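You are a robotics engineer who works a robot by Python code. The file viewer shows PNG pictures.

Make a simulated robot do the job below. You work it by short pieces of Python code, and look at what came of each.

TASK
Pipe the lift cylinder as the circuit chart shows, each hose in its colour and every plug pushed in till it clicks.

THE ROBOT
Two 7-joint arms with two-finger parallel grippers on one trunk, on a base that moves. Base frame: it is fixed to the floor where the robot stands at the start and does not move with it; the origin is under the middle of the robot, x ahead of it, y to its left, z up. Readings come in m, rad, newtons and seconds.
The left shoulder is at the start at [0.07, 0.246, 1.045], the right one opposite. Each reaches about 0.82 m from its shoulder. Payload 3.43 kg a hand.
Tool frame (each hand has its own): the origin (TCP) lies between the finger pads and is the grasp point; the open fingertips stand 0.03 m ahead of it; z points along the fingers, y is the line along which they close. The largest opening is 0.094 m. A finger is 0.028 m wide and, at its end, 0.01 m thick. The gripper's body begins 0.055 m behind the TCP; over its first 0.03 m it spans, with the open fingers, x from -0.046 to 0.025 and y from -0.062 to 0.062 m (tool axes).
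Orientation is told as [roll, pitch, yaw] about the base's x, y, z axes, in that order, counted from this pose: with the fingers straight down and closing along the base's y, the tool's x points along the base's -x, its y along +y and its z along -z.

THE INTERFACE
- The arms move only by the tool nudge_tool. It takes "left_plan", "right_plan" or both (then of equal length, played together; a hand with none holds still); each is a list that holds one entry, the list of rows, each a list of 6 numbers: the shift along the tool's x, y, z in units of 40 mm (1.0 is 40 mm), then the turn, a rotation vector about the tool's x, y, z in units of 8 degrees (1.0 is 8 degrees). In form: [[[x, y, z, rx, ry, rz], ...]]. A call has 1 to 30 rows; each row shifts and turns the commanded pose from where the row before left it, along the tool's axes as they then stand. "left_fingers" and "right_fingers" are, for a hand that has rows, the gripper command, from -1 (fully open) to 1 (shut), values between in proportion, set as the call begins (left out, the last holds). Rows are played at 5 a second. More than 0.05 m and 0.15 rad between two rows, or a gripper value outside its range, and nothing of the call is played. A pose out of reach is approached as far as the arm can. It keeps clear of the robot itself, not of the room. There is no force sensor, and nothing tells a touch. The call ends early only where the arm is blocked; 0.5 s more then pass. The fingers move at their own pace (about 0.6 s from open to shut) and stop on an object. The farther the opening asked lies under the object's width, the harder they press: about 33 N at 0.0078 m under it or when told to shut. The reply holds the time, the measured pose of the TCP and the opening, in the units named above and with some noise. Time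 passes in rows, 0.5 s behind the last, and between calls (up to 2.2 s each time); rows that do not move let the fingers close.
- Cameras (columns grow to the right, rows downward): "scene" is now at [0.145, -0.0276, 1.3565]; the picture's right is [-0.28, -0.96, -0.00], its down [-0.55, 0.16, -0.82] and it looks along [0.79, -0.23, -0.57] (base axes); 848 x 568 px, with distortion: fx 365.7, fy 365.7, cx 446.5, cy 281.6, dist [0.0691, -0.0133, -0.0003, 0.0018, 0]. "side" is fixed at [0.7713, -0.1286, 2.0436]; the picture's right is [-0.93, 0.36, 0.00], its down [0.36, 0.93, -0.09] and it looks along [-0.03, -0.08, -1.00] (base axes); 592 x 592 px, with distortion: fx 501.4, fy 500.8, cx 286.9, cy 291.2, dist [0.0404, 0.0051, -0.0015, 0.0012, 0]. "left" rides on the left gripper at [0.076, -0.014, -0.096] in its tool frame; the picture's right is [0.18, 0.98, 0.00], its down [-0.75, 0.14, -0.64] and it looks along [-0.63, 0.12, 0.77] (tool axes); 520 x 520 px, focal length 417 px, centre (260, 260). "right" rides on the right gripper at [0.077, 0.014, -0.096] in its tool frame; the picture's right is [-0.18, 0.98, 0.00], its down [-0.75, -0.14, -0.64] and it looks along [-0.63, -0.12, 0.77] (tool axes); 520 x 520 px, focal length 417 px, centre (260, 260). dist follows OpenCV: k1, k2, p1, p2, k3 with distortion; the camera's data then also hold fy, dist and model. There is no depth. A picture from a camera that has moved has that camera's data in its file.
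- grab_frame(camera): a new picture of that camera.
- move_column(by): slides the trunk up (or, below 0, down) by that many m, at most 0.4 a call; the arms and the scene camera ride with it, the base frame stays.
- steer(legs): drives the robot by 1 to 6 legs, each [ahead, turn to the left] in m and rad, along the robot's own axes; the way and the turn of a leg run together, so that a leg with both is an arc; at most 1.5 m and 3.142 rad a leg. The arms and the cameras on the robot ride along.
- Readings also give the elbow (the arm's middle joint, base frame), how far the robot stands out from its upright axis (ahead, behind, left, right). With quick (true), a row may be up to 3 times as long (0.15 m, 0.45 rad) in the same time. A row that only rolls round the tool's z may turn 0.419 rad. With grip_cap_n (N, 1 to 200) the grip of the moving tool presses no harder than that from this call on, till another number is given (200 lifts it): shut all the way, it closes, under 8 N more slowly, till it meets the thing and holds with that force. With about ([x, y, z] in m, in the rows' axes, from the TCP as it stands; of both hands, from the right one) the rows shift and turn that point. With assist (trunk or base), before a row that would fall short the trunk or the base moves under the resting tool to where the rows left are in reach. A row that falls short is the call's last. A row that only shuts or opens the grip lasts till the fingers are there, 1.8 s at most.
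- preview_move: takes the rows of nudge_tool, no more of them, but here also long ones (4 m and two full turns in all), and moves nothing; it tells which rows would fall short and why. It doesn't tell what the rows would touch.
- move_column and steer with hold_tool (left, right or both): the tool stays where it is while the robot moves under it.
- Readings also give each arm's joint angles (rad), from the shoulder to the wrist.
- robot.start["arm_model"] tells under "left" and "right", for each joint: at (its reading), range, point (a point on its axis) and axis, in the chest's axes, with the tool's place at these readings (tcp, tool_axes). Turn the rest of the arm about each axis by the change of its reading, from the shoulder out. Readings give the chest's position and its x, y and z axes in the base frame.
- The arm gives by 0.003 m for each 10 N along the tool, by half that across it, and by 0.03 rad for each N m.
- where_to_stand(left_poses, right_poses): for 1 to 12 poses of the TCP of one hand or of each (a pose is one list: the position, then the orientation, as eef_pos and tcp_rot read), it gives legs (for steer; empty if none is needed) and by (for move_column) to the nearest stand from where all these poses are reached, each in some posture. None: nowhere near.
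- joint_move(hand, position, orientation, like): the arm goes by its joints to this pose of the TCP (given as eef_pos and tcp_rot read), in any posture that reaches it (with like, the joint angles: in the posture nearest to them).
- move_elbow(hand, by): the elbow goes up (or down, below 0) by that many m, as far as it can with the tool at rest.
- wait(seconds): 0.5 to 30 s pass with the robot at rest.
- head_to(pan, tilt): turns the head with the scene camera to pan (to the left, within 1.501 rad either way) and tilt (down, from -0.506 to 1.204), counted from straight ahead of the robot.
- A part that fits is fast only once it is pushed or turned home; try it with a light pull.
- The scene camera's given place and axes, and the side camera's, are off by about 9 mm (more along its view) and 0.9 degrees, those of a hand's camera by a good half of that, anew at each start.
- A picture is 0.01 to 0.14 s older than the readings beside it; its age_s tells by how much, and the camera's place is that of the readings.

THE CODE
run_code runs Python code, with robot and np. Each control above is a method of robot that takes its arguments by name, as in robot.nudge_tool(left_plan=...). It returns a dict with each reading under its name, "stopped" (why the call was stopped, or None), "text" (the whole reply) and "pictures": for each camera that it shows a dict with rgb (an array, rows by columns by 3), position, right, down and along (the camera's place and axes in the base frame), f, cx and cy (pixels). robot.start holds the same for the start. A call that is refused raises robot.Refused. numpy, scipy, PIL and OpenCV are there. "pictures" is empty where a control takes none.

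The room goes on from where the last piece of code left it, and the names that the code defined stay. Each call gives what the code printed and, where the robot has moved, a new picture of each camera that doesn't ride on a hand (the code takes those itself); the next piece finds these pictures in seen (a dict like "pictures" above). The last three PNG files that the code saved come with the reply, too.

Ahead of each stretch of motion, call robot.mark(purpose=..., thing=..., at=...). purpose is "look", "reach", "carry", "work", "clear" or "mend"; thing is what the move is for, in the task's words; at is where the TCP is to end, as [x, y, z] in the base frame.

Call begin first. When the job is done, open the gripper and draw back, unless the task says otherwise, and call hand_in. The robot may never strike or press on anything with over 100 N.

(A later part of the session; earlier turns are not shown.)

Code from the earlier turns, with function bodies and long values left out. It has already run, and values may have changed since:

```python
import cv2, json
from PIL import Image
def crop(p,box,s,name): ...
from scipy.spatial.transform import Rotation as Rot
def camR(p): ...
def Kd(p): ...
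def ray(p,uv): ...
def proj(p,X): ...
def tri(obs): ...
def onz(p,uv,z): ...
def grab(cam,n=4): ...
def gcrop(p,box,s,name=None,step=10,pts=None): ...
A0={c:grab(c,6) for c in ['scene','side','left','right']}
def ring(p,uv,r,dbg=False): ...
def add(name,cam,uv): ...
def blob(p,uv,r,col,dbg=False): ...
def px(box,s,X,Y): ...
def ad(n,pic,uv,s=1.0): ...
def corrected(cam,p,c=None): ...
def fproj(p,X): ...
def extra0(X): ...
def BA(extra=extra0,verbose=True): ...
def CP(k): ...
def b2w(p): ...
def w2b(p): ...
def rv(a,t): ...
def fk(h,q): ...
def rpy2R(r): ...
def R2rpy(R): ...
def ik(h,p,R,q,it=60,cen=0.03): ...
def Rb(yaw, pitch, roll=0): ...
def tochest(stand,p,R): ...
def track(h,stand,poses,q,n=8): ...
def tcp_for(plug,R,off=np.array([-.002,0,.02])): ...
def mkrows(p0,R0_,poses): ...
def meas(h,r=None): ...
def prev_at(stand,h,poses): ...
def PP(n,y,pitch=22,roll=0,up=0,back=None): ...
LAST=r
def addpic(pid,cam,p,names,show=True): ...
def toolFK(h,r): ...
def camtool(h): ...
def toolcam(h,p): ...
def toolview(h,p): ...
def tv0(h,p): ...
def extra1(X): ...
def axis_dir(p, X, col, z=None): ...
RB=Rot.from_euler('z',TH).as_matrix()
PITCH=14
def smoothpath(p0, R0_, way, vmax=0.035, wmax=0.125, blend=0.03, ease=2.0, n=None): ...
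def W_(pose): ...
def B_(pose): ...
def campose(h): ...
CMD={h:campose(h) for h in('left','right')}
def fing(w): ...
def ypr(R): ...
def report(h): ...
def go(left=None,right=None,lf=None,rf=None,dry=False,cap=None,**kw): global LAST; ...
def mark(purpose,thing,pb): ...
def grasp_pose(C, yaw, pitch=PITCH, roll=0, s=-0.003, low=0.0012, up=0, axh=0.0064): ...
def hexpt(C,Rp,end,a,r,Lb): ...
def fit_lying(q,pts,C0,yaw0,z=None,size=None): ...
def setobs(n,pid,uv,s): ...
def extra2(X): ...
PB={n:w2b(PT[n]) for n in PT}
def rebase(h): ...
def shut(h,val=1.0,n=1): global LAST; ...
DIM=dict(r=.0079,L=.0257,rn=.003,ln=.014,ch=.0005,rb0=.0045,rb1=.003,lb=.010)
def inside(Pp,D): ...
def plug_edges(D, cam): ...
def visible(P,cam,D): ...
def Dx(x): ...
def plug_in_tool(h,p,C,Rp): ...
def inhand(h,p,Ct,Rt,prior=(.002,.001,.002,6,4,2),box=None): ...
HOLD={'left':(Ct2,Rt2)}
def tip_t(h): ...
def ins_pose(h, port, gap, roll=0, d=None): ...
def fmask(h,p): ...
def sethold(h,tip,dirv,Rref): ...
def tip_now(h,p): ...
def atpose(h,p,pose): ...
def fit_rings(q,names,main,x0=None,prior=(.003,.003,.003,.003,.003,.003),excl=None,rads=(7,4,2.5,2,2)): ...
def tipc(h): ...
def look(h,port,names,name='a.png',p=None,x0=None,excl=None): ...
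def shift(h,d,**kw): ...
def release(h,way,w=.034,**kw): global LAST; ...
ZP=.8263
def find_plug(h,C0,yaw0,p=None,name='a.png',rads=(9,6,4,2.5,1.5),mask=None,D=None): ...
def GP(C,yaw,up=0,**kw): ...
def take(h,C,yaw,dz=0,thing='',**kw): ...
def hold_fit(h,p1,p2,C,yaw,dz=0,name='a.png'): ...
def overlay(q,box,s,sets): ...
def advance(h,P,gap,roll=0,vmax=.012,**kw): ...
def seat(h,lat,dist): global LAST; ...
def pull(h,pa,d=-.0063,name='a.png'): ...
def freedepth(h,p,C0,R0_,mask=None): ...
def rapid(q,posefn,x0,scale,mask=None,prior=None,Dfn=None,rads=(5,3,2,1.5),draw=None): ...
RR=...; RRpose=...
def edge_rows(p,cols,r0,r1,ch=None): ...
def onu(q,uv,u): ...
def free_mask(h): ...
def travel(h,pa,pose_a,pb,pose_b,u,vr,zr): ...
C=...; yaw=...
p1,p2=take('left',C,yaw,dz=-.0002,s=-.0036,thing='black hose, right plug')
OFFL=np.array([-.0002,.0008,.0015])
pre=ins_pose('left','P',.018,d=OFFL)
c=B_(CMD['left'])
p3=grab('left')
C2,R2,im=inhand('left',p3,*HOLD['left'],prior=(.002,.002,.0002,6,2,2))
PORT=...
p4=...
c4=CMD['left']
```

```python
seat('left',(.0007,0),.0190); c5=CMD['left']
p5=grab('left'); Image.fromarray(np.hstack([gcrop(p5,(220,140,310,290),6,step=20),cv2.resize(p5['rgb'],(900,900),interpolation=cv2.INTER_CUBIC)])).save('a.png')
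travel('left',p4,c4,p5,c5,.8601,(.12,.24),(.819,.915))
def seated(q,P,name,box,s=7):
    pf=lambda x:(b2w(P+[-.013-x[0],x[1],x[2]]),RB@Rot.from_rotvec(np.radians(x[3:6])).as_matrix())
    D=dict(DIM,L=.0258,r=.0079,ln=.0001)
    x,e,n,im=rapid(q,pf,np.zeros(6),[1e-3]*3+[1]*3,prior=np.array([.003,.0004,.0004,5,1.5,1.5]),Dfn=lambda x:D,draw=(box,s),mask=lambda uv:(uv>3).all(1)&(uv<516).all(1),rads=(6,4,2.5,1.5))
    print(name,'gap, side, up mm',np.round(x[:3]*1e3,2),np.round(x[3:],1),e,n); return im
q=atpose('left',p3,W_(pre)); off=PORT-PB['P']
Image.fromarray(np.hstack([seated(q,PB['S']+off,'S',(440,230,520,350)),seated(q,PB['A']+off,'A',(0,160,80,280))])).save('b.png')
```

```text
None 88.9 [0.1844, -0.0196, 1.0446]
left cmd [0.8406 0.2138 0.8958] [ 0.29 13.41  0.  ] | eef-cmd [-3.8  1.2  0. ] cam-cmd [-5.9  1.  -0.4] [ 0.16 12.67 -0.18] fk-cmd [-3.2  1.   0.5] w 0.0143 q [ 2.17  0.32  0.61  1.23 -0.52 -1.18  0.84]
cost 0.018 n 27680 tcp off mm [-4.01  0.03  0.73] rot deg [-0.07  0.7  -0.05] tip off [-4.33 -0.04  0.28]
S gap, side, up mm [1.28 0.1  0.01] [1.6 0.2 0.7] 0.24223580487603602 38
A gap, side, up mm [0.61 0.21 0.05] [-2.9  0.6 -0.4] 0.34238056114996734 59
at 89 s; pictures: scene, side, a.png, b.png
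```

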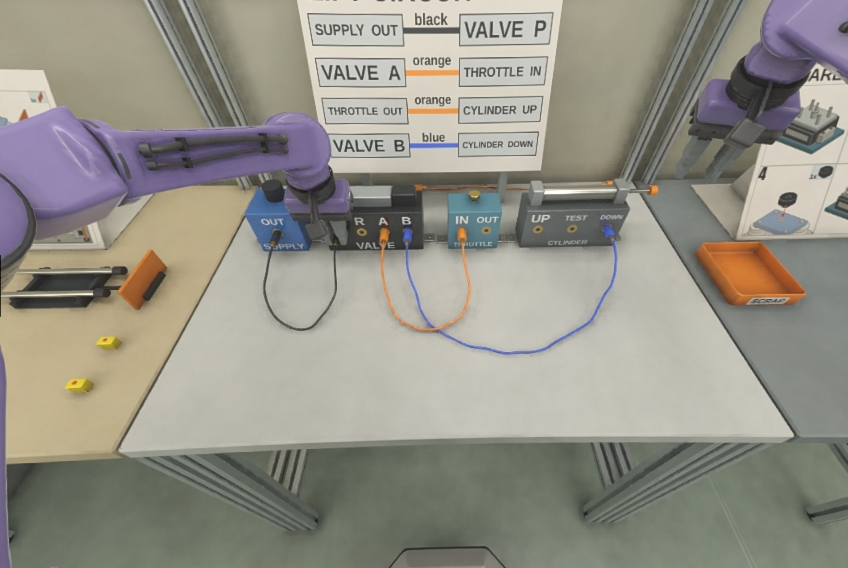

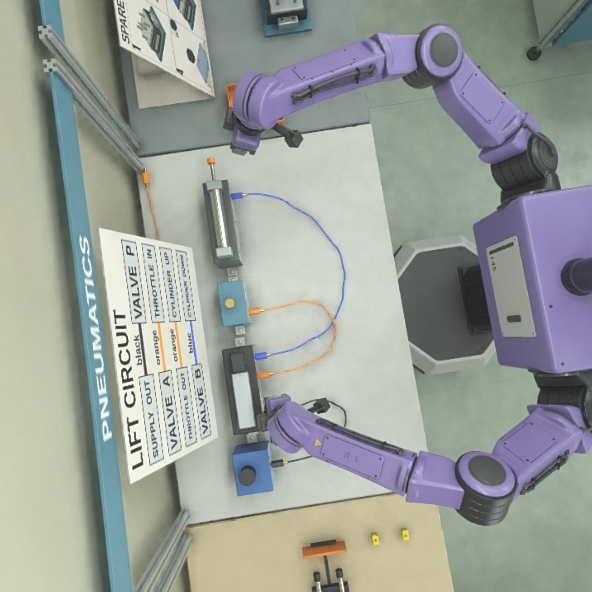

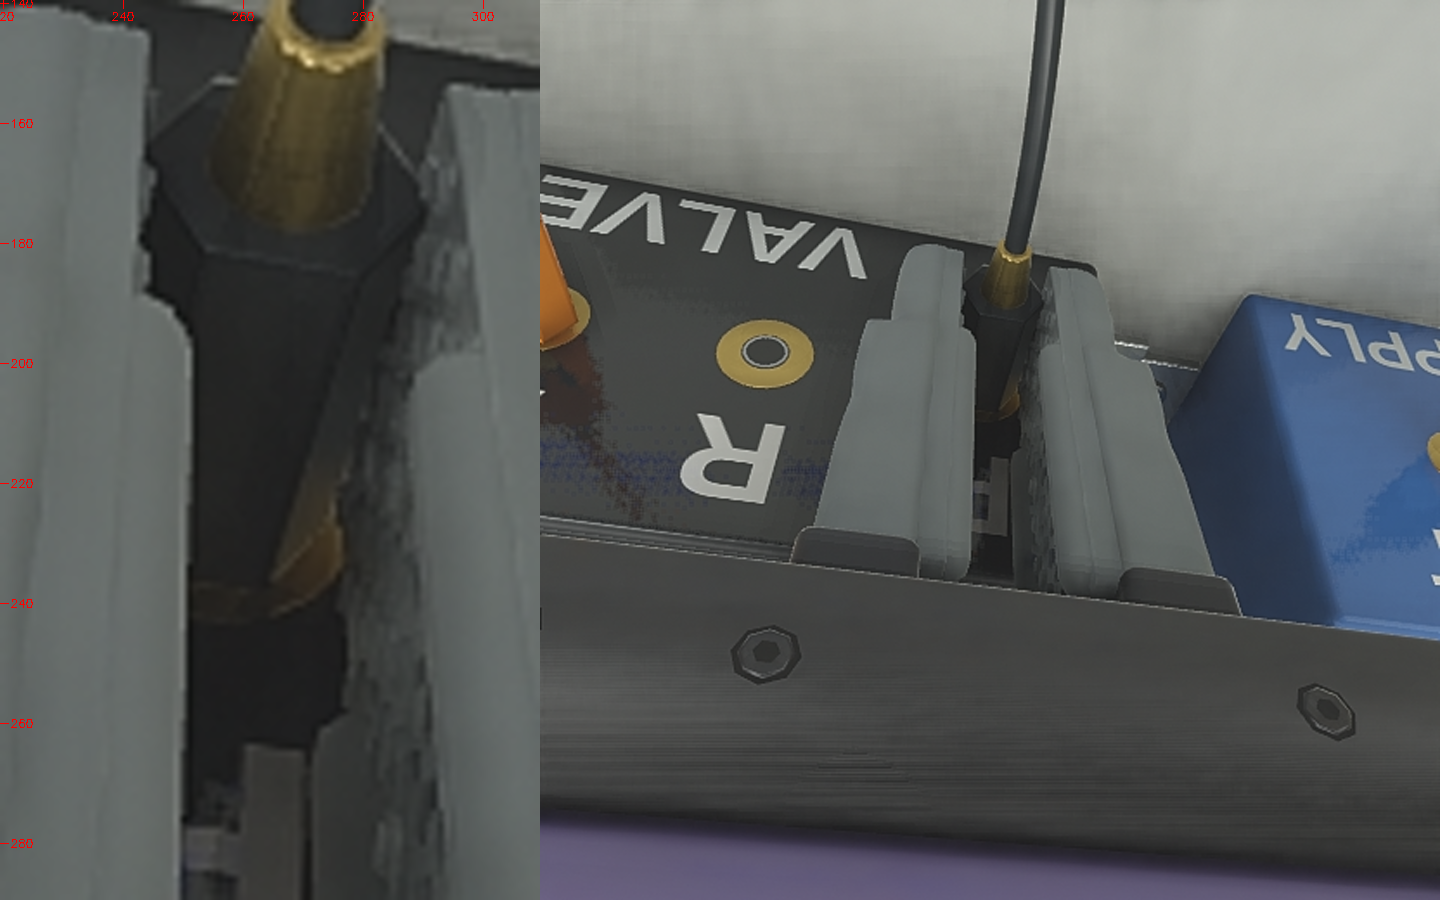

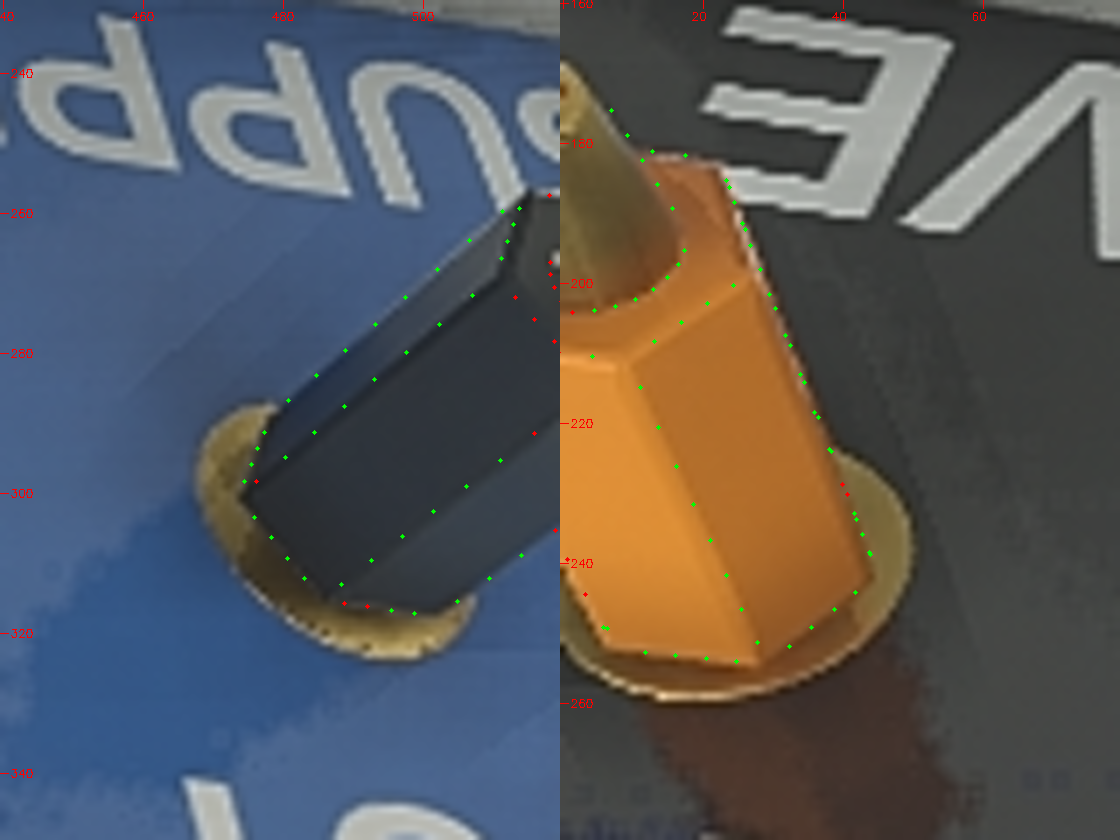

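```python
p6=pull('left',p5,d=-.0066)
travel('left',p4,c4,p6,CMD['left'],.8601,(.12,.24),(.819,.915));
```

```text
rows 4 t 89.8 chest [ 0.1858 -0.0202  1.045 ]
left cmd [0.834  0.2138 0.8958] [ 0.29 13.41  0.  ] | eef-cmd [ 2.4  1.2 -0.4] cam-cmd [ 2.3  0.2 -0.4] [ 0.16 13.49 -0.28] fk-cmd [ 2.3  0.7 -0.1] w 0.0143 q [ 2.18  0.32  0.6   1.26 -0.54 -1.14  0.85]
cost 0.024 n 28431 tcp off mm [2.22 0.07 0.37] rot deg [-0.13 -0.12 -0.04] tip off [ 2.28 -0.01  0.45]
at 90 s; pictures: scene, side, a.png, b.png
```

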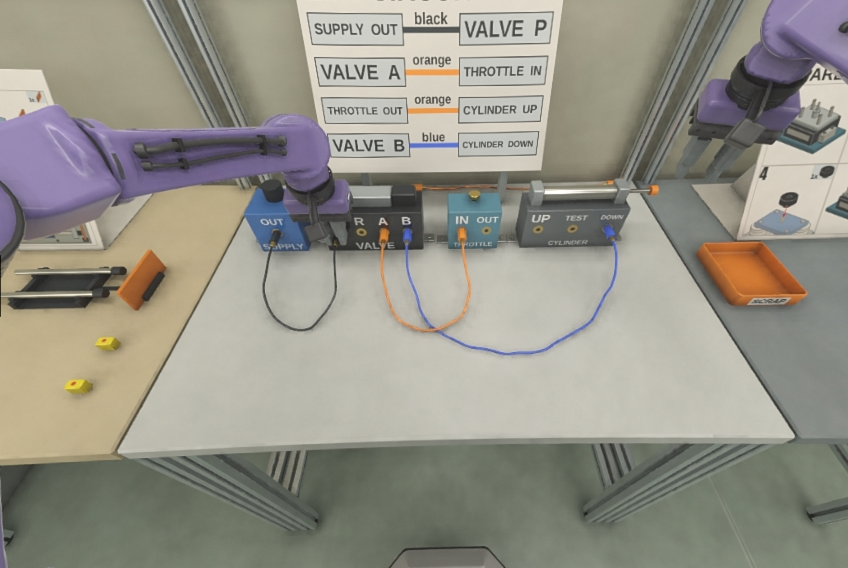

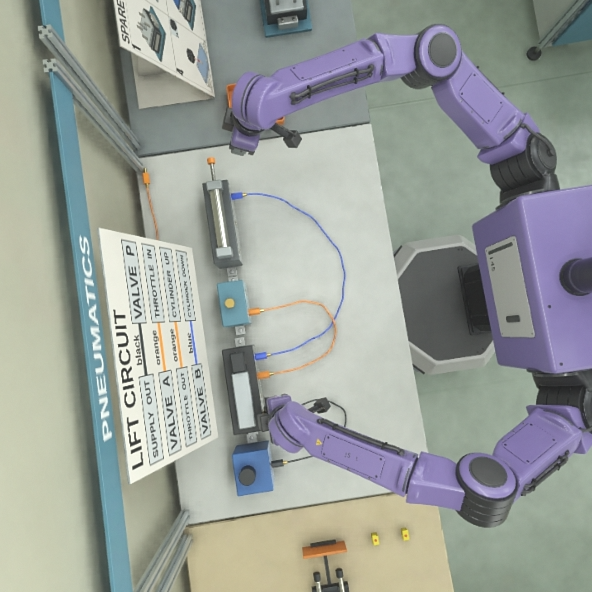

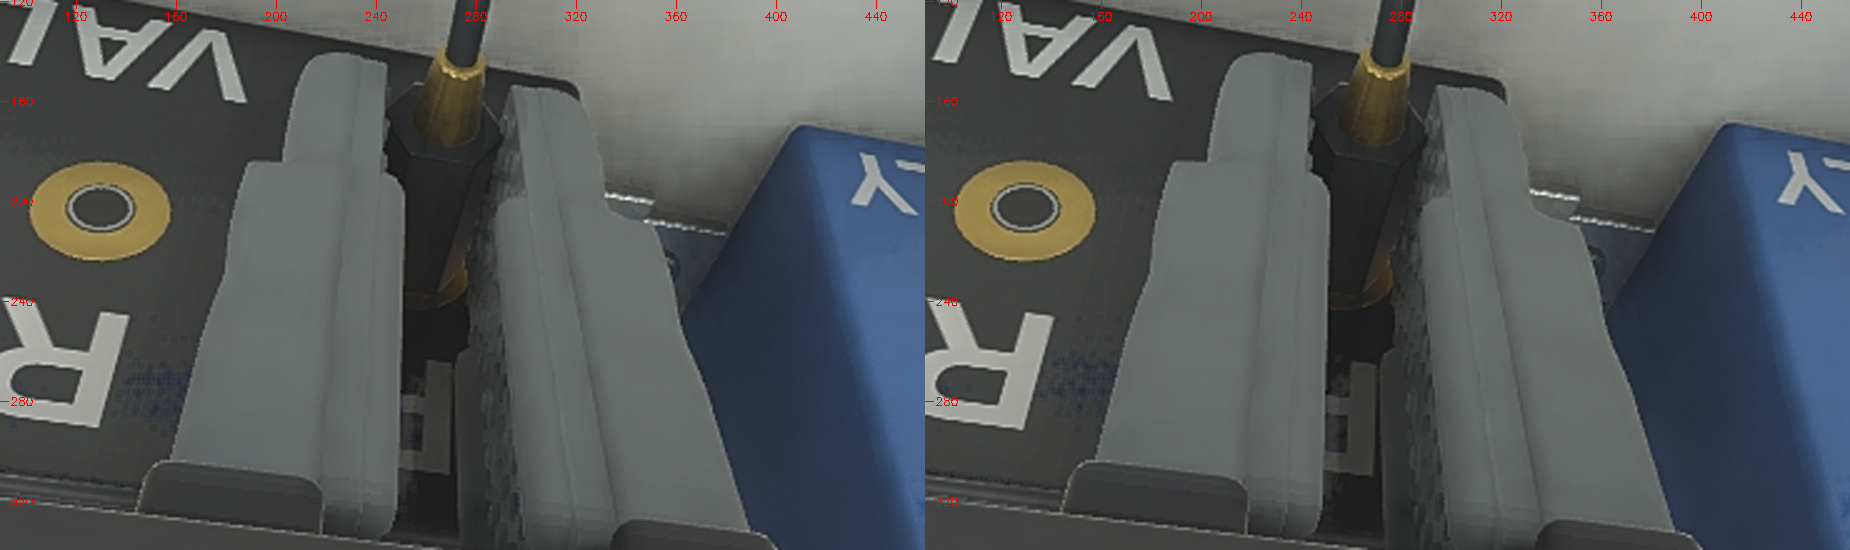

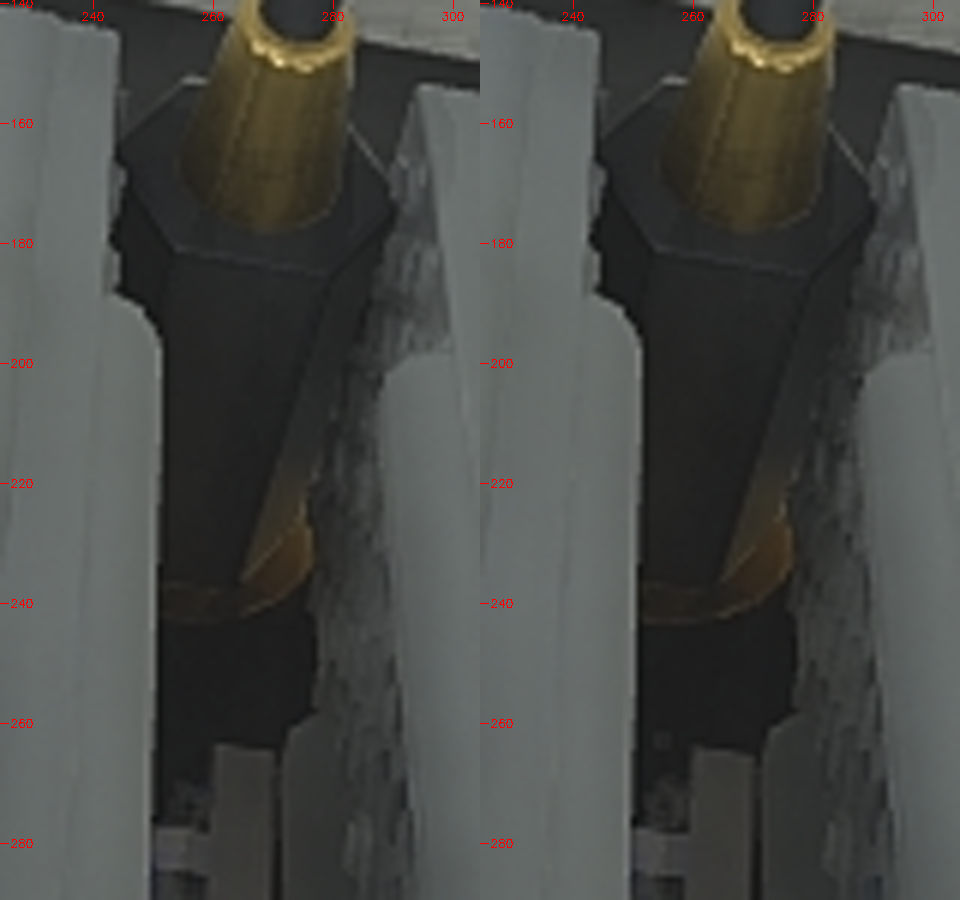

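```python
for n in ['o2R','rod','ch_br','ch_tr','ch_bl','knob','cyl_tr','tabR']: print(n,PB[n])
qR=atpose('right',RR,RRpose); q1=CP('right1'); sd=CP('side0'); ZT=.8195
for nm,uv in dict(edge1=(380,230),edge2=(515,178),edge3=(230,286),edge4=(277,267),postN1=(279,256),postN2=(291,252),postN3=(297,254)).items(): print('RR',nm,w2b(onz(qR,uv,ZT)))
for nm,uv in dict(h1=(385,220),h2=(440,191),h3=(515,159),barb=(375,223)).items(): print('RR',nm,w2b(onz(qR,uv,.823)))
for nm,xy in dict(corner=(255,362),edge=(540,328),edge2=(1000,287),postFR=(297,320),postFR2=(322,315),postFL=(385,335),npost=(85,347),npost2=(170,340)).items(): print('r1',nm,w2b(onz(q1,px((210,325),7,*xy),ZT)))
for nm,xy in dict(tip=(355,326),b0=(407,323),b1=(515,312),barb=(550,308)).items(): print('r1',nm,w2b(onz(q1,px((210,325),7,*xy),ZP)))
# post top from side + scene
for a,b in [((43,59),(602,57)),((55.5,58),(609,57)),((44.5,71.5),(600,57)),((56.5,70.5),(601,57))]:
    X,e=tri([(sd,a),(CP('scene0'),b)]); print('posttop',w2b(X),np.round(e,3))
# cap
for a,b in [((407,148),px((210,325),7,690,190)),((442,131),px((210,325),7,795,185)),((418,185),px((210,325),7,708,305))]:
    X,e=tri([(qR,a),(q1,b)]); print('cap',w2b(X),np.round(e,3))
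# wall by plane sweep
big=grab('scene',12); qs=corrected('scene',big); q0=CP('scene0')
def rect(q,u,vr,zr,ref):
    V,Z=np.meshgrid(np.arange(*vr,.003),np.arange(*zr,.003)); X=np.c_[np.full(V.size,1.1),V.ravel(),Z.ravel()]; o=w2b(ref['position']); X=o+(X-o)*(u-o[0])/(1.1-o[0])
    uv=fproj(q,X@RB.T).astype(np.float32); g=cv2.remap(q['rgb'].astype(np.float32).mean(2),uv[:,0].reshape(V.shape),uv[:,1].reshape(V.shape),cv2.INTER_LINEAR)
    return cv2.GaussianBlur(g,(0,0),1.5)-cv2.GaussianBlur(g,(0,0),7)
for qa,qb_,vr,zr in[(sd,qs,(-.36,-.24),(.97,1.17)),(sd,q0,(-.38,-.23),(.97,1.17)),(sd,qR,(-.38,-.25),(.84,.93)),(sd,q0,(.30,.40),(1.0,1.15))]:
    out=[]
    for u in np.arange(1.07,1.2,.01):
        a=rect(qa,u,vr,zr,qa)[5:-5,5:-5];b=rect(qb_,u,vr,zr,qa)[5:-5,5:-5]; out.append(np.corrcoef(a.ravel(),b.ravel())[0,1])
    print(np.round(out,2))
def stretch(p,box,s):
    x0,y0,x1,y1=box; g=p['rgb'][y0:y1,x0:x1].astype(np.float32).mean(2); g=np.clip((cv2.GaussianBlur(g,(0,0),1)-cv2.GaussianBlur(g,(0,0),12))*18+128,0,255).astype(np.uint8); return cv2.resize(g,None,fx=s,fy=s)
Image.fromarray(stretch(A0['side'],(0,0,260,592),2)).save('a.png'); Image.fromarray(stretch(A0['scene'],(0,0,848,300),2)).save('b.png')
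```

```text
o2R [ 1.0616 -0.3933  0.8276]
rod [ 0.8872 -0.3747  0.9317]
ch_br [ 0.9583 -0.1831  0.9354]
ch_tr [ 1.0609 -0.1839  1.2156]
ch_bl [0.9586 0.2354 0.9354]
knob [ 0.8937 -0.0481  0.9285]
cyl_tr [ 0.8586 -0.3316  0.9133]
tabR [ 0.4888 -0.4503  0.8159]
RR edge1 [ 1.0894 -0.3753  0.8195]
RR edge2 [ 1.0866 -0.2422  0.8195]
RR edge3 [ 1.0902 -0.5707  0.8195]
RR edge4 [ 1.0873 -0.5013  0.8195]
RR postN1 [ 1.0696 -0.4889  0.8195]
RR postN2 [ 1.0705 -0.4738  0.8195]
RR postN3 [ 1.0777 -0.4698  0.8195]
RR h1 [ 1.0723 -0.3653  0.823 ]
RR h2 [ 1.0607 -0.3074  0.823 ]
RR h3 [ 1.0567 -0.2412  0.823 ]
RR barb [ 1.0711 -0.3757  0.823 ]
r1 corner [ 1.0808 -0.4494  0.8195]
r1 edge [ 1.0798 -0.3757  0.8195]
r1 edge2 [ 1.0838 -0.2611  0.8195]
r1 postFR [ 1.0654 -0.4352  0.8195]
r1 postFR2 [ 1.0645 -0.4287  0.8195]
r1 postFL [ 1.0756 -0.4146  0.8195]
r1 npost [ 1.0667 -0.4905  0.8195]
r1 npost2 [ 1.0678 -0.4686  0.8195]
r1 tip [ 1.0612 -0.4195  0.8263]
r1 b0 [ 1.0623 -0.4066  0.8263]
r1 b1 [ 1.0628 -0.3796  0.8263]
r1 barb [ 1.0627 -0.3709  0.8263]
posttop [ 1.0867 -0.431   1.2871] [0.006 0.006]
posttop [ 1.0671 -0.4341  1.2868] [0.002 0.002]
posttop [ 1.0866 -0.4197  1.2848] [0.001 0.001]
posttop [ 1.068  -0.4155  1.2869] [0.001 0.001]
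cap [ 0.8915 -0.3231  0.9298] [0.001 0.001]
cap [ 0.8823 -0.3048  0.9385] [0.001 0.001]
cap [ 0.9107 -0.3238  0.9406] [0.001 0.001]
[-0.05 -0.32  0.29  0.1  -0.07 -0.09  0.01  0.06  0.03 -0.03  0.07 -0.01  0.02]
[-0.46  0.44  0.85  0.34  0.14  0.19  0.05  0.08  0.01  0.1  -0.06 -0.01  0.  ]
[ 0.05  0.17  0.06 -0.    0.73 -0.66 -0.18  0.19  0.55  0.36 -0.15 -0.08 -0.05]
[ 0.07 -0.08  0.02  0.09  0.22  0.59  0.72  0.51  0.19 -0.35 -0.55 -0.56 -0.56]
at 90 s; pictures: a.png, b.png
```

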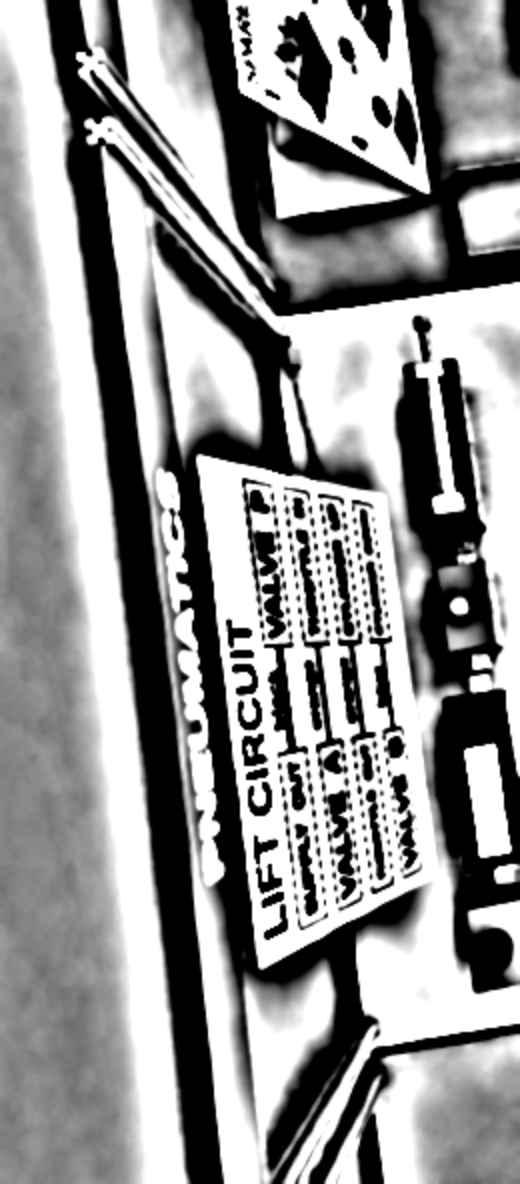

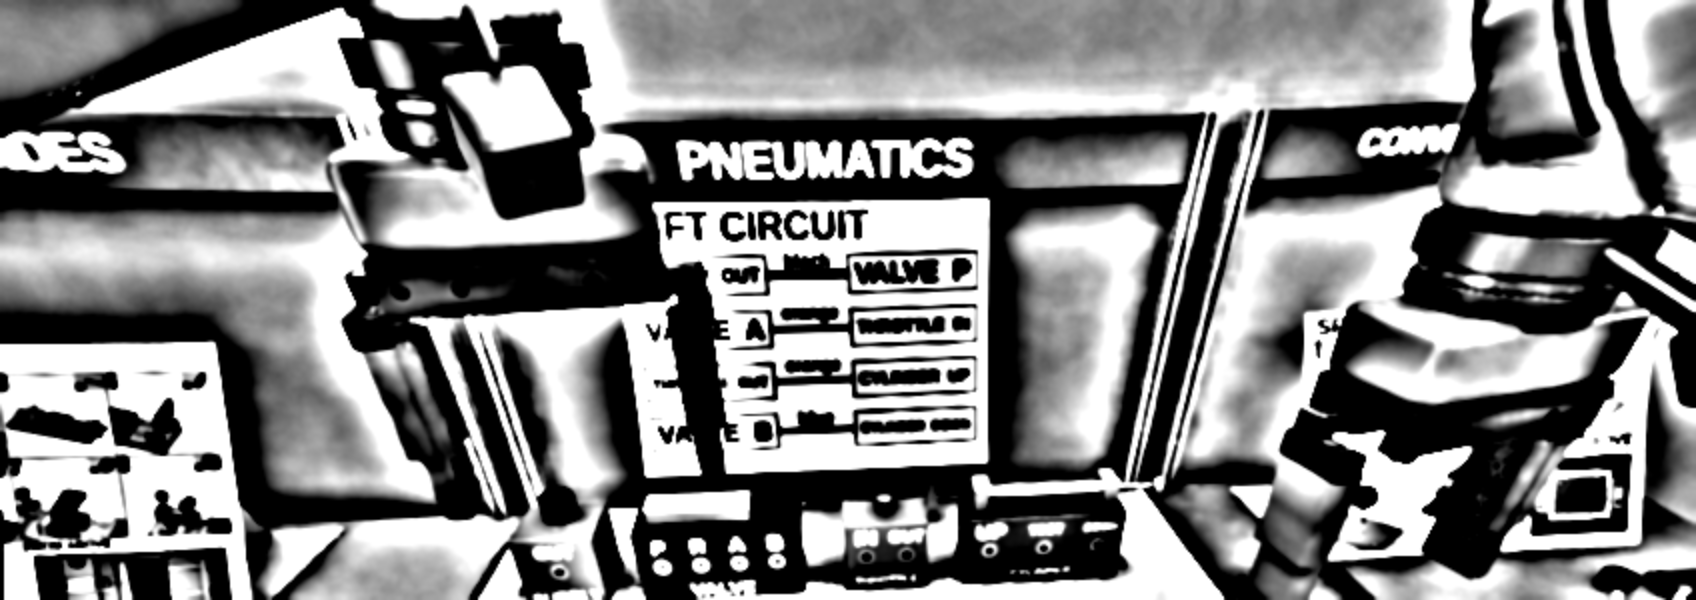

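```python
sdA=corrected('side',grab('side',16))
def rect(q,u,vr,zr,ref,s1=1.5,s2=8):
    V,Z=np.meshgrid(np.arange(*vr,.004),np.arange(*zr,.004)); X=np.c_[np.full(V.size,1.1),V.ravel(),Z.ravel()]; o=w2b(ref['position']); X=o+(X-o)*(u-o[0])/(1.1-o[0])
    uv=fproj(q,X@RB.T).astype(np.float32); g=cv2.remap(q['rgb'].astype(np.float32).mean(2),uv[:,0].reshape(V.shape),uv[:,1].reshape(V.shape),cv2.INTER_LINEAR,borderMode=cv2.BORDER_REPLICATE)
    A=np.c_[np.ones(V.size),V.ravel(),V.ravel()**2]; g=g-g.mean(1,keepdims=True); g=g-(A@np.linalg.lstsq(A,g.ravel(),rcond=None)[0]).reshape(V.shape)
    return cv2.GaussianBlur(g,(0,0),s1)-cv2.GaussianBlur(g,(0,0),s2),uv
us=np.arange(1.07,1.2,.01); print(us); ims=[]
for qa,qb_,vr,zr in[(q0,sdA,(-.38,.12),(1.33,1.46)),(q0,sdA,(-.60,-.2),(1.33,1.44)),(q0,qs,(-.40,-.24),(.98,1.15)),(q0,sdA,(-.40,-.24),(.98,1.15)),(q0,sdA,(.30,.40),(1.0,1.12))]:
    out=[]
    for u in us:
        a,ua=rect(qa,u,vr,zr,qa);b,ub=rect(qb_,u,vr,zr,qa); out.append(np.corrcoef(a[3:-3,3:-3].ravel(),b[3:-3,3:-3].ravel())[0,1])
    print(np.round(out,2),ua.min(0),ua.max(0),ub.min(0),ub.max(0)); u=us[np.argmax(out)]
    im=np.hstack([rect(qa,u,vr,zr,qa)[0],rect(qb_,u,vr,zr,qa)[0]]); im=cv2.resize(np.clip(im*60+128,0,255).astype(np.uint8),None,fx=4,fy=4); ims.append(np.pad(im,((0,8),(0,1100-im.shape[1]))))
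Image.fromarray(np.vstack(ims)).save('a.png')
```

```text
[1.07 1.08 1.09 1.1  1.11 1.12 1.13 1.14 1.15 1.16 1.17 1.18 1.19]
[0.06 0.03 0.13 0.37 0.5  0.26 0.17 0.25 0.26 0.26 0.24 0.22 0.21] [342.7188 -50.8831] [600.4969  35.364 ] [-123.3397    0.1993] [  1.6833 471.6359]
[0.13 0.19 0.02 0.17 0.38 0.29 0.2  0.19 0.18 0.17 0.17 0.16 0.16] [504.3253 -39.679 ] [706.3239  34.3481] [-137.1277 -182.6548] [-25.2895 196.3768]
[0.91 0.91 0.91 0.91 0.91 0.9  0.89 0.88 0.87 0.85 0.84 0.81 0.79] [504.7981 123.2773] [574.9559 191.4871] [557.2441   7.0027] [673.3124 109.3166]
[-0.43  0.29  0.78  0.92  0.68  0.34  0.03 -0.31 -0.37 -0.24 -0.11 -0.03  0.17] [504.7981 123.2773] [574.9559 191.4871] [ 27.9779 113.4587] [ 80.997  226.9103]
[-0.12 -0.13  0.09  0.24  0.32  0.72  0.55  0.35  0.28  0.   -0.57 -0.    0.18] [245.7961 142.4407] [302.0184 191.727 ] [ 85.2415 503.6104] [116.9965 593.0138]
at 90 s; pictures: a.png
```

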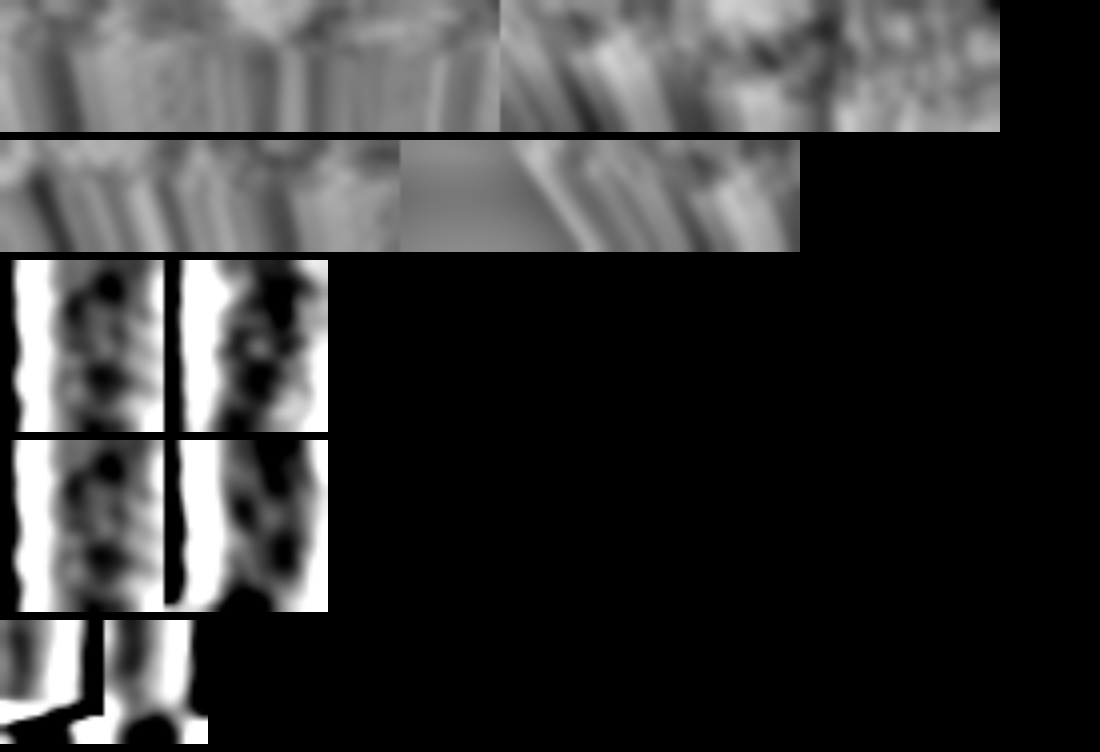

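```python
def sweep(qa,boxa,qb_,us,validb=None,s1=1.0,s2=5,maska=None):
    x0,y0,x1,y1=boxa; xs,ys=np.meshgrid(np.arange(x0,x1),np.arange(y0,y1)); K,d=Kd(qa)
    n=cv2.undistortPoints(np.c_[xs.ravel(),ys.ravel()].astype(float).reshape(-1,1,2),K,d).reshape(-1,2); D=np.c_[n,np.ones(len(n))]@camR(qa).T@RB; o=w2b(qa['position'])
    ga=qa['rgb'].astype(np.float32).mean(2)[y0:y1,x0:x1]; gb=qb_['rgb'].astype(np.float32).mean(2); out=[]
    for u in us:
        X=o+D*((u-o[0])/D[:,:1]); uv=fproj(qb_,X@RB.T).astype(np.float32); U=uv[:,0].reshape(xs.shape);V=uv[:,1].reshape(xs.shape)
        m=(U>1)&(V>1)&(U<gb.shape[1]-2)&(V<gb.shape[0]-2)
        if validb is not None: m&=validb(U,V,X.reshape(*xs.shape,3))
        if maska is not None: m&=maska[y0:y1,x0:x1]
        m=m.astype(np.float32); b=cv2.remap(gb,U,V,cv2.INTER_LINEAR)
        def nb(g,s): return cv2.GaussianBlur(g*m,(0,0),s)/(cv2.GaussianBlur(m,(0,0),s)+1e-6)
        def hp(g):
            A=np.stack([np.ones_like(g),xs-xs.mean(),ys-ys.mean(),(xs-xs.mean())**2,(ys-ys.mean())**2,(xs-xs.mean())*(ys-ys.mean())],-1); c=np.linalg.lstsq(A[m>0],g[m>0],rcond=None)[0]; g=(g-A@c).astype(np.float32); return nb(g,s1)-nb(g,s2)
        if m.sum()<200: out.append(np.nan); continue
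        e=cv2.erode(m,np.ones((5,5)))>0; out.append(np.corrcoef(hp(ga)[e],hp(b)[e])[0,1])
    return np.array(out)
us=np.arange(1.085,1.14,.005); print(us)
print(np.round(sweep(q0,(300,0,560,32),sdA,us),2))
print(np.round(sweep(q0,(515,115,565,205),sdA,us),2))
print(np.round(sweep(qR,(410,235,520,350),sdA,us,s1=3,s2=14,validb=lambda U,V,X:X[...,1]<-.24),2))
print(np.round(sweep(qR,(410,235,520,350),q0,us,s1=3,s2=14,validb=lambda U,V,X:(X[...,1]<-.24)&(V<232)),2))
print(robot.where_to_stand(right_poses=[list(map(float,np.r_[W_(g)[0],R2rpy(W_(g)[1])])) for g in [GP([1.063,-.393],-90,roll=10),GP([1.063,-.393],-90,roll=10,up=.1)]])['text'])
```

```text
[1.085 1.09  1.095 1.1   1.105 1.11  1.115 1.12  1.125 1.13  1.135]
[-0.02 -0.04  0.07 -0.07  0.11  0.32  0.15  0.09 -0.05 -0.06  0.21]
[-0.03  0.3   0.48  0.4   0.34  0.33  0.35  0.28  0.27  0.3   0.15]
[-0.11  0.17  0.25  0.37  0.36  0.2   0.02  0.11  0.09  0.07  0.08]
[0.44 0.41 0.36 0.31 0.27 0.23 0.21 0.18 0.15 0.13 0.12]
legs: [[0.0, -0.785], [0.2121, 0.0], [0.0, 1.309]]
by: 0.0
at 90 s; pictures: scene, side
```

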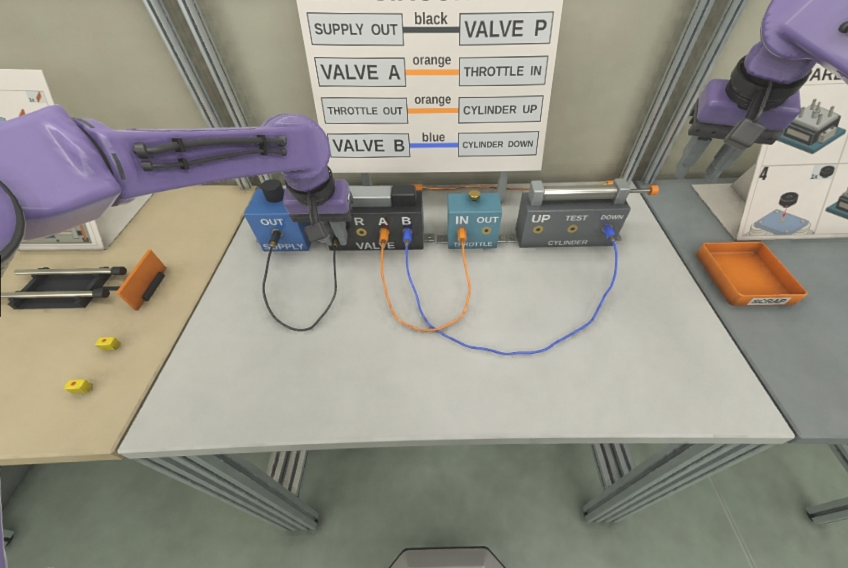

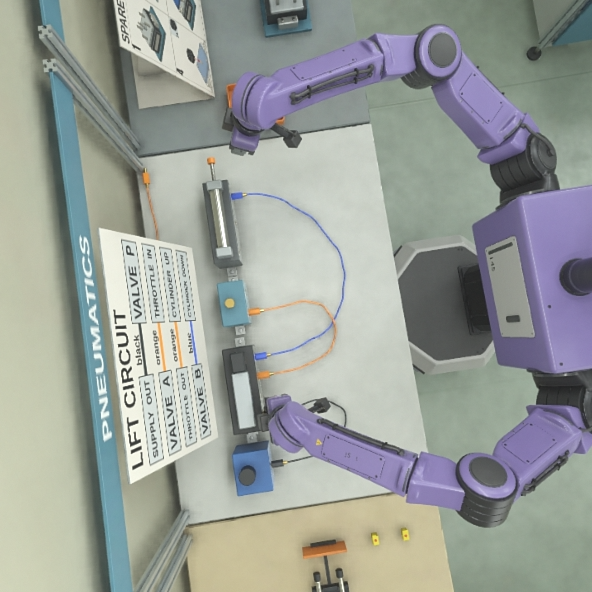

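```python
t0,T0=toolcam('left',A0['left'])
def ontool(q,uv,pose,axis,val):
    o,v=ray(q,uv); o=pose[1].T@(o-pose[0]); v=pose[1].T@v; return o+v*(val-o[axis])/v[axis]
for nm,uv,x in [('blkL',(180.5,130),.02),('blkLb',(191,159),.02),('blkR',(334,150),.02),('blkRt',(328,119),.02),('purL',(163,83),.02),('purLb',(180,124),.02),('purR',(328,108),.02),('ringL',(169,19),0),('ringR',(292,21),0),('fingL',(171,160),.013),('fingR',(356,150),.013)]:
    print(nm,ontool(q0,uv,(t0,T0),0,x))
def RG(C,yaw,roll,pitch,up=0,s=-.003,hF=.006):
    R=Rb(yaw,pitch,roll); d=Rot.from_euler('z',yaw,degrees=True).apply([1,0,0]); n=-Rb(yaw,0,roll)[:,2]
    F=np.array([C[0],C[1],ZP])+d*s+n*((hF-.0069)/n[2]+up); return F-R[:,2]*.03,R
C2R=np.array([1.063,-.393,ZP]); print(RG(C2R,-91,12,12)[1][:,2])
for stand in[(.35,.017,0,1.045),(.37,.017,0,1.045),(.385,.017,0,1.045),(.37,.017,0,1.10),(.34,.03,10,1.045),(.35,.03,10,1.045),(.32,.03,20,1.045)]:
    poses=[(np.array([.985,-.385,1.03]),Rb(-90,12,12)),RG(C2R,-91,12,12,up=.06),RG(C2R,-91,12,12),(np.array([1.0,-.41,.97]),Rb(-90,12,12)),(np.array([.94,-.47,1.11]),Rb(-80,25,12)),(np.array([.87,-.49,1.25]),Rb(-60,35,5))]
    out,_=track('right',stand,poses,np.array(LAST['right_joint angles']))
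    print(stand,prev_at(stand,'right',poses)['text'][:300]); print('   ',[ (round(o[0][3],2),round(o[1],3)) for o in out], np.round(out[2][0],2),np.round(out[2][3],2))
```

```text
blkL [ 0.02    0.0443 -0.0722]
blkLb [ 0.02    0.0452 -0.0537]
blkR [ 0.02   -0.0491 -0.0533]
blkRt [ 0.02   -0.0489 -0.0749]
purL [ 0.02    0.0431 -0.0989]
purLb [ 0.02    0.0432 -0.0758]
purR [ 0.02   -0.0503 -0.082 ]
ringL [ 0.      0.032  -0.1301]
ringR [ 0.     -0.0381 -0.1306]
fingL [ 0.013   0.0592 -0.052 ]
fingR [ 0.013  -0.0659 -0.0502]
[ 0.1997 -0.2114 -0.9568]
(0.35, 0.017, 0, 1.045) every row is in reach
    [(np.float64(1.09), np.float64(0.0)), (np.float64(0.78), np.float64(0.0)), (np.float64(0.65), np.float64(0.0)), (np.float64(1.05), np.float64(0.0)), (np.float64(1.18), np.float64(0.0)), (np.float64(1.17), np.float64(0.0))] [ 1.86  0.39  0.55  0.65 -0.53 -1.32  2.06] [ 0.69 -0.32  1.1 ]
(0.37, 0.017, 0, 1.045) every row is in reach
    [(np.float64(1.22), np.float64(0.0)), (np.float64(0.97), np.float64(0.0)), (np.float64(0.87), np.float64(0.0)), (np.float64(1.19), np.float64(0.0)), (np.float64(1.29), np.float64(0.0)), (np.float64(1.26), np.float64(0.0))] [ 1.98  0.44  0.48  0.87 -0.57 -1.23  2.11] [ 0.7  -0.34  1.13]
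(0.385, 0.017, 0, 1.045) every row is in reach
    [(np.float64(1.31), np.float64(0.0)), (np.float64(1.08), np.float64(0.0)), (np.float64(1.0), np.float64(0.0)), (np.float64(1.28), np.float64(0.0)), (np.float64(1.36), np.float64(0.0)), (np.float64(1.32), np.float64(0.0))] [ 2.05  0.47  0.44  1.   -0.61 -1.18  2.14] [ 0.7  -0.35  1.14]
(0.37, 0.017, 0, 1.1) every row is in reach
    [(np.float64(1.31), np.float64(0.0)), (np.float64(0.98), np.float64(0.0)), (np.float64(0.84), np.float64(0.0)), (np.float64(1.24), np.float64(0.0)), (np.float64(1.42), np.float64(0.0)), (np.float64(1.46), np.float64(0.0))] [ 1.86  0.44  0.51  0.84 -0.64 -1.14  2.1 ] [ 0.7  -0.34  1.15]
(0.34, 0.03, 10, 1.045) every row is in reach
    [(np.float64(1.25), np.float64(0.0)), (np.float64(1.01), np.float64(0.0)), (np.float64(0.92), np.float64(0.0)), (np.float64(1.21), np.float64(0.0)), (np.float64(1.29), np.float64(0.0)), (np.float64(1.24), np.float64(0.0))] [ 2.01  0.74  0.56  0.92 -0.76 -1.28  2.14] [ 0.69 -0.34  1.12]
(0.35, 0.03, 10, 1.045) every row is in reach
    [(np.float64(1.3), np.float64(0.0)), (np.float64(1.08), np.float64(0.0)), (np.float64(1.0), np.float64(0.0)), (np.float64(1.27), np.float64(0.0)), (np.float64(1.34), np.float64(0.0)), (np.float64(1.28), np.float64(0.0))] [ 2.06  0.78  0.55  1.   -0.81 -1.27  2.18] [ 0.7  -0.35  1.12]
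(0.32, 0.03, 20, 1.045) every row is in reach
    [(np.float64(1.31), np.float64(0.0)), (np.float64(1.09), np.float64(0.0)), (np.float64(1.02), np.float64(0.0)), (np.float64(1.27), np.float64(0.0)), (np.float64(1.32), np.float64(0.0)), (np.float64(1.26), np.float64(0.036))] [ 2.04  1.1   0.77  1.02 -1.04 -1.43  2.23] [ 0.69 -0.36  1.09]
at 90 s; pictures: scene, side
```

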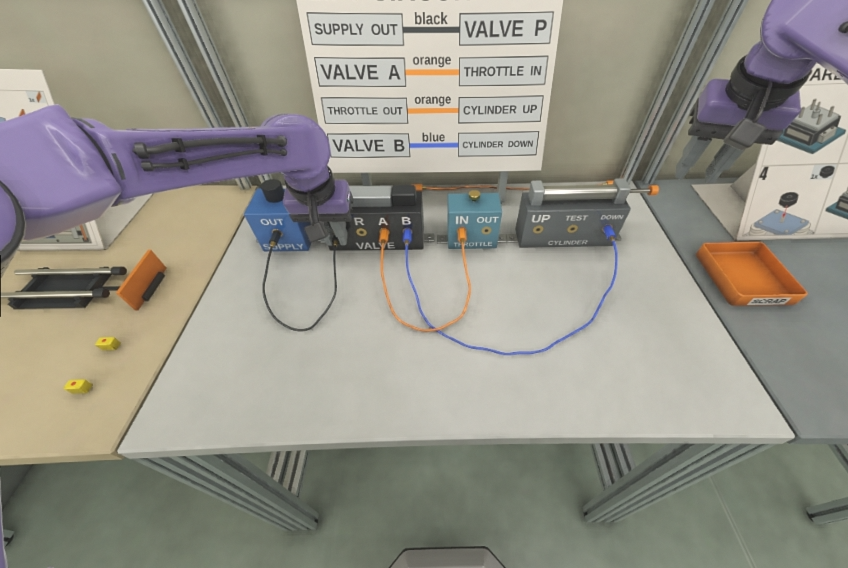

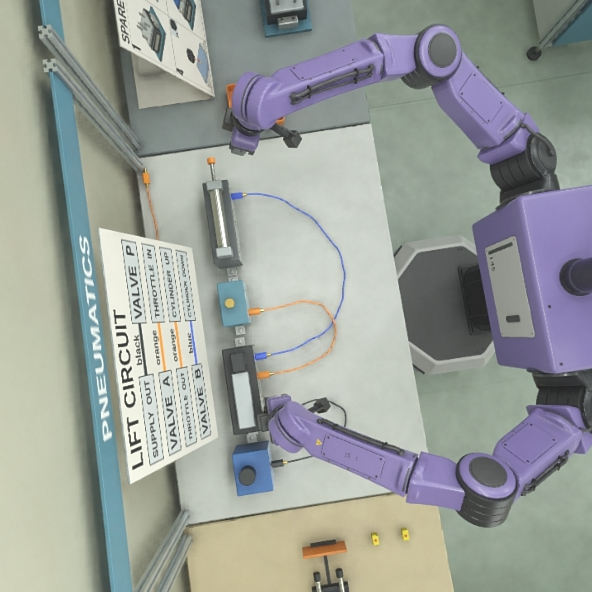

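```python
c=B_(CMD['left']); mark('clear','black hose, right plug',c[0]+[-.012,0,.045])
release('left',[(c[0]+[-.012,0,.045],c[1])],w=.040,ease=1.5)
mark('reach','rear orange hose, right plug',RG(C2R,-91,12,12)[0])
ok=go(left=[(np.array([.63,.27,1.04]),Rb(0,PITCH))],right=[(np.array([.81,-.385,1.02]),Rb(-90,12,12))],rf=fing(.022))
def drive(legs):
    global LAST
    old={h:CMD[h] for h in CMD}; a={h:campose(h) for h in CMD}; r0=LAST
    LAST=robot.steer(legs=legs); print(LAST['text'])
    for h in CMD:
        ps=[campose(h),meas(h),toolFK(h,LAST)]
        CMD[h]=(np.mean([p[0] for p in ps],0),Rot.from_matrix([p[1] for p in ps]).mean().as_matrix()); report(h)
if ok:
    drive([[.175,0.0]])
    RR2=grab('right'); RR2pose=CMD['right']; SC2=grab('scene'); Image.fromarray(RR2['rgb']).resize((1040,1040),Image.BICUBIC).save('a.png')
```

```text
rows 4 t 91.5
left cmd [0.822  0.2138 0.9408] [ 0.29 13.41  0.  ] | eef-cmd [-0.2  2.4  0. ] cam-cmd [-1.8  1.7 -0.2] [ 0.28 13.41 -0.21] fk-cmd [0.2 1.2 1.9] w 0.0407 q [ 2.29  0.36  0.62  1.32 -0.5  -1.23  0.88]
rows 12 t 94.3 chest [ 0.1853 -0.0197  1.0454]
left cmd [0.63 0.27 1.04] [-0. 14.  0.] | eef-cmd [1.1 1.  0.1] cam-cmd [ 0.6  0.4 -1.5] [-0.23 13.94  0.1 ] fk-cmd [1.6 1.3 1.3] w 0.0407 q [ 2.94  0.87  0.56  2.05 -0.55 -1.55  1.21]
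right cmd [ 0.81  -0.385  1.02 ] [-90.  12.  12.] | eef-cmd [-2.   0.4  0.4] cam-cmd [-2.5 -0.   2.1] [-89.89  12.09  12.2 ] fk-cmd [-2.1  1.1  1.4] w 0.0216 q [ 2.24  0.76  0.92  1.19 -0.8  -1.78  2.43]
time: 96.4
left_eef_pos: [0.85, 0.0899, 1.0403]
left_tcp_rot: [0.002, -0.242, -0.218]
left_width: 0.0407
left_joint angles: [2.941, 0.869, 0.562, 2.053, -0.548, -1.552, 1.21]
left_elbow: [0.5926, 0.3529, 1.2333]
right_eef_pos: [0.883, -0.5883, 1.0219]
right_tcp_rot: [0.216, -0.206, -1.827]
right_width: 0.0216
right_joint angles: [2.241, 0.759, 0.927, 1.178, -0.787, -1.789, 2.424]
right_elbow: [0.5234, -0.5341, 1.1685]
trunk travel left (down, up): [-0.625, 0.215]
robot x, y, heading: [0.3622, -0.0627, -0.216]
stands out: [0.661, 0.272, 0.537, 0.505]
chest position: [0.3615, -0.0597, 1.044]
chest axes: [[0.9763, -0.2165, 0.0006], [0.2165, 0.9763, 0.0001], [-0.0006, 0.0001, 1.0]]
head pan, tilt: [-0.002, 0.848]
left cmd [0.8115 0.2692 1.0395] [-0.18 13.86  0.14] | eef-cmd [-0.1 -0.3  0.8] cam-cmd [-0.7 -0.4 -1.1] [-0.24 13.8   0.17] fk-cmd [0.8 0.7 0.3] w 0.0407 q [ 2.94  0.87  0.56  2.05 -0.55 -1.55  1.21]
right cmd [ 0.9887 -0.3865  1.022 ] [-89.84  12.03  12.02] | eef-cmd [-0.6 -0.2 -0.1] cam-cmd [ 0.1 -1.1  0.9] [-89.91  11.99  11.96] fk-cmd [ 0.6  1.3 -0.8] w 0.0216 q [ 2.24  0.76  0.93  1.18 -0.79 -1.79  2.42]
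at 96 s; pictures: scene, side, a.png
```

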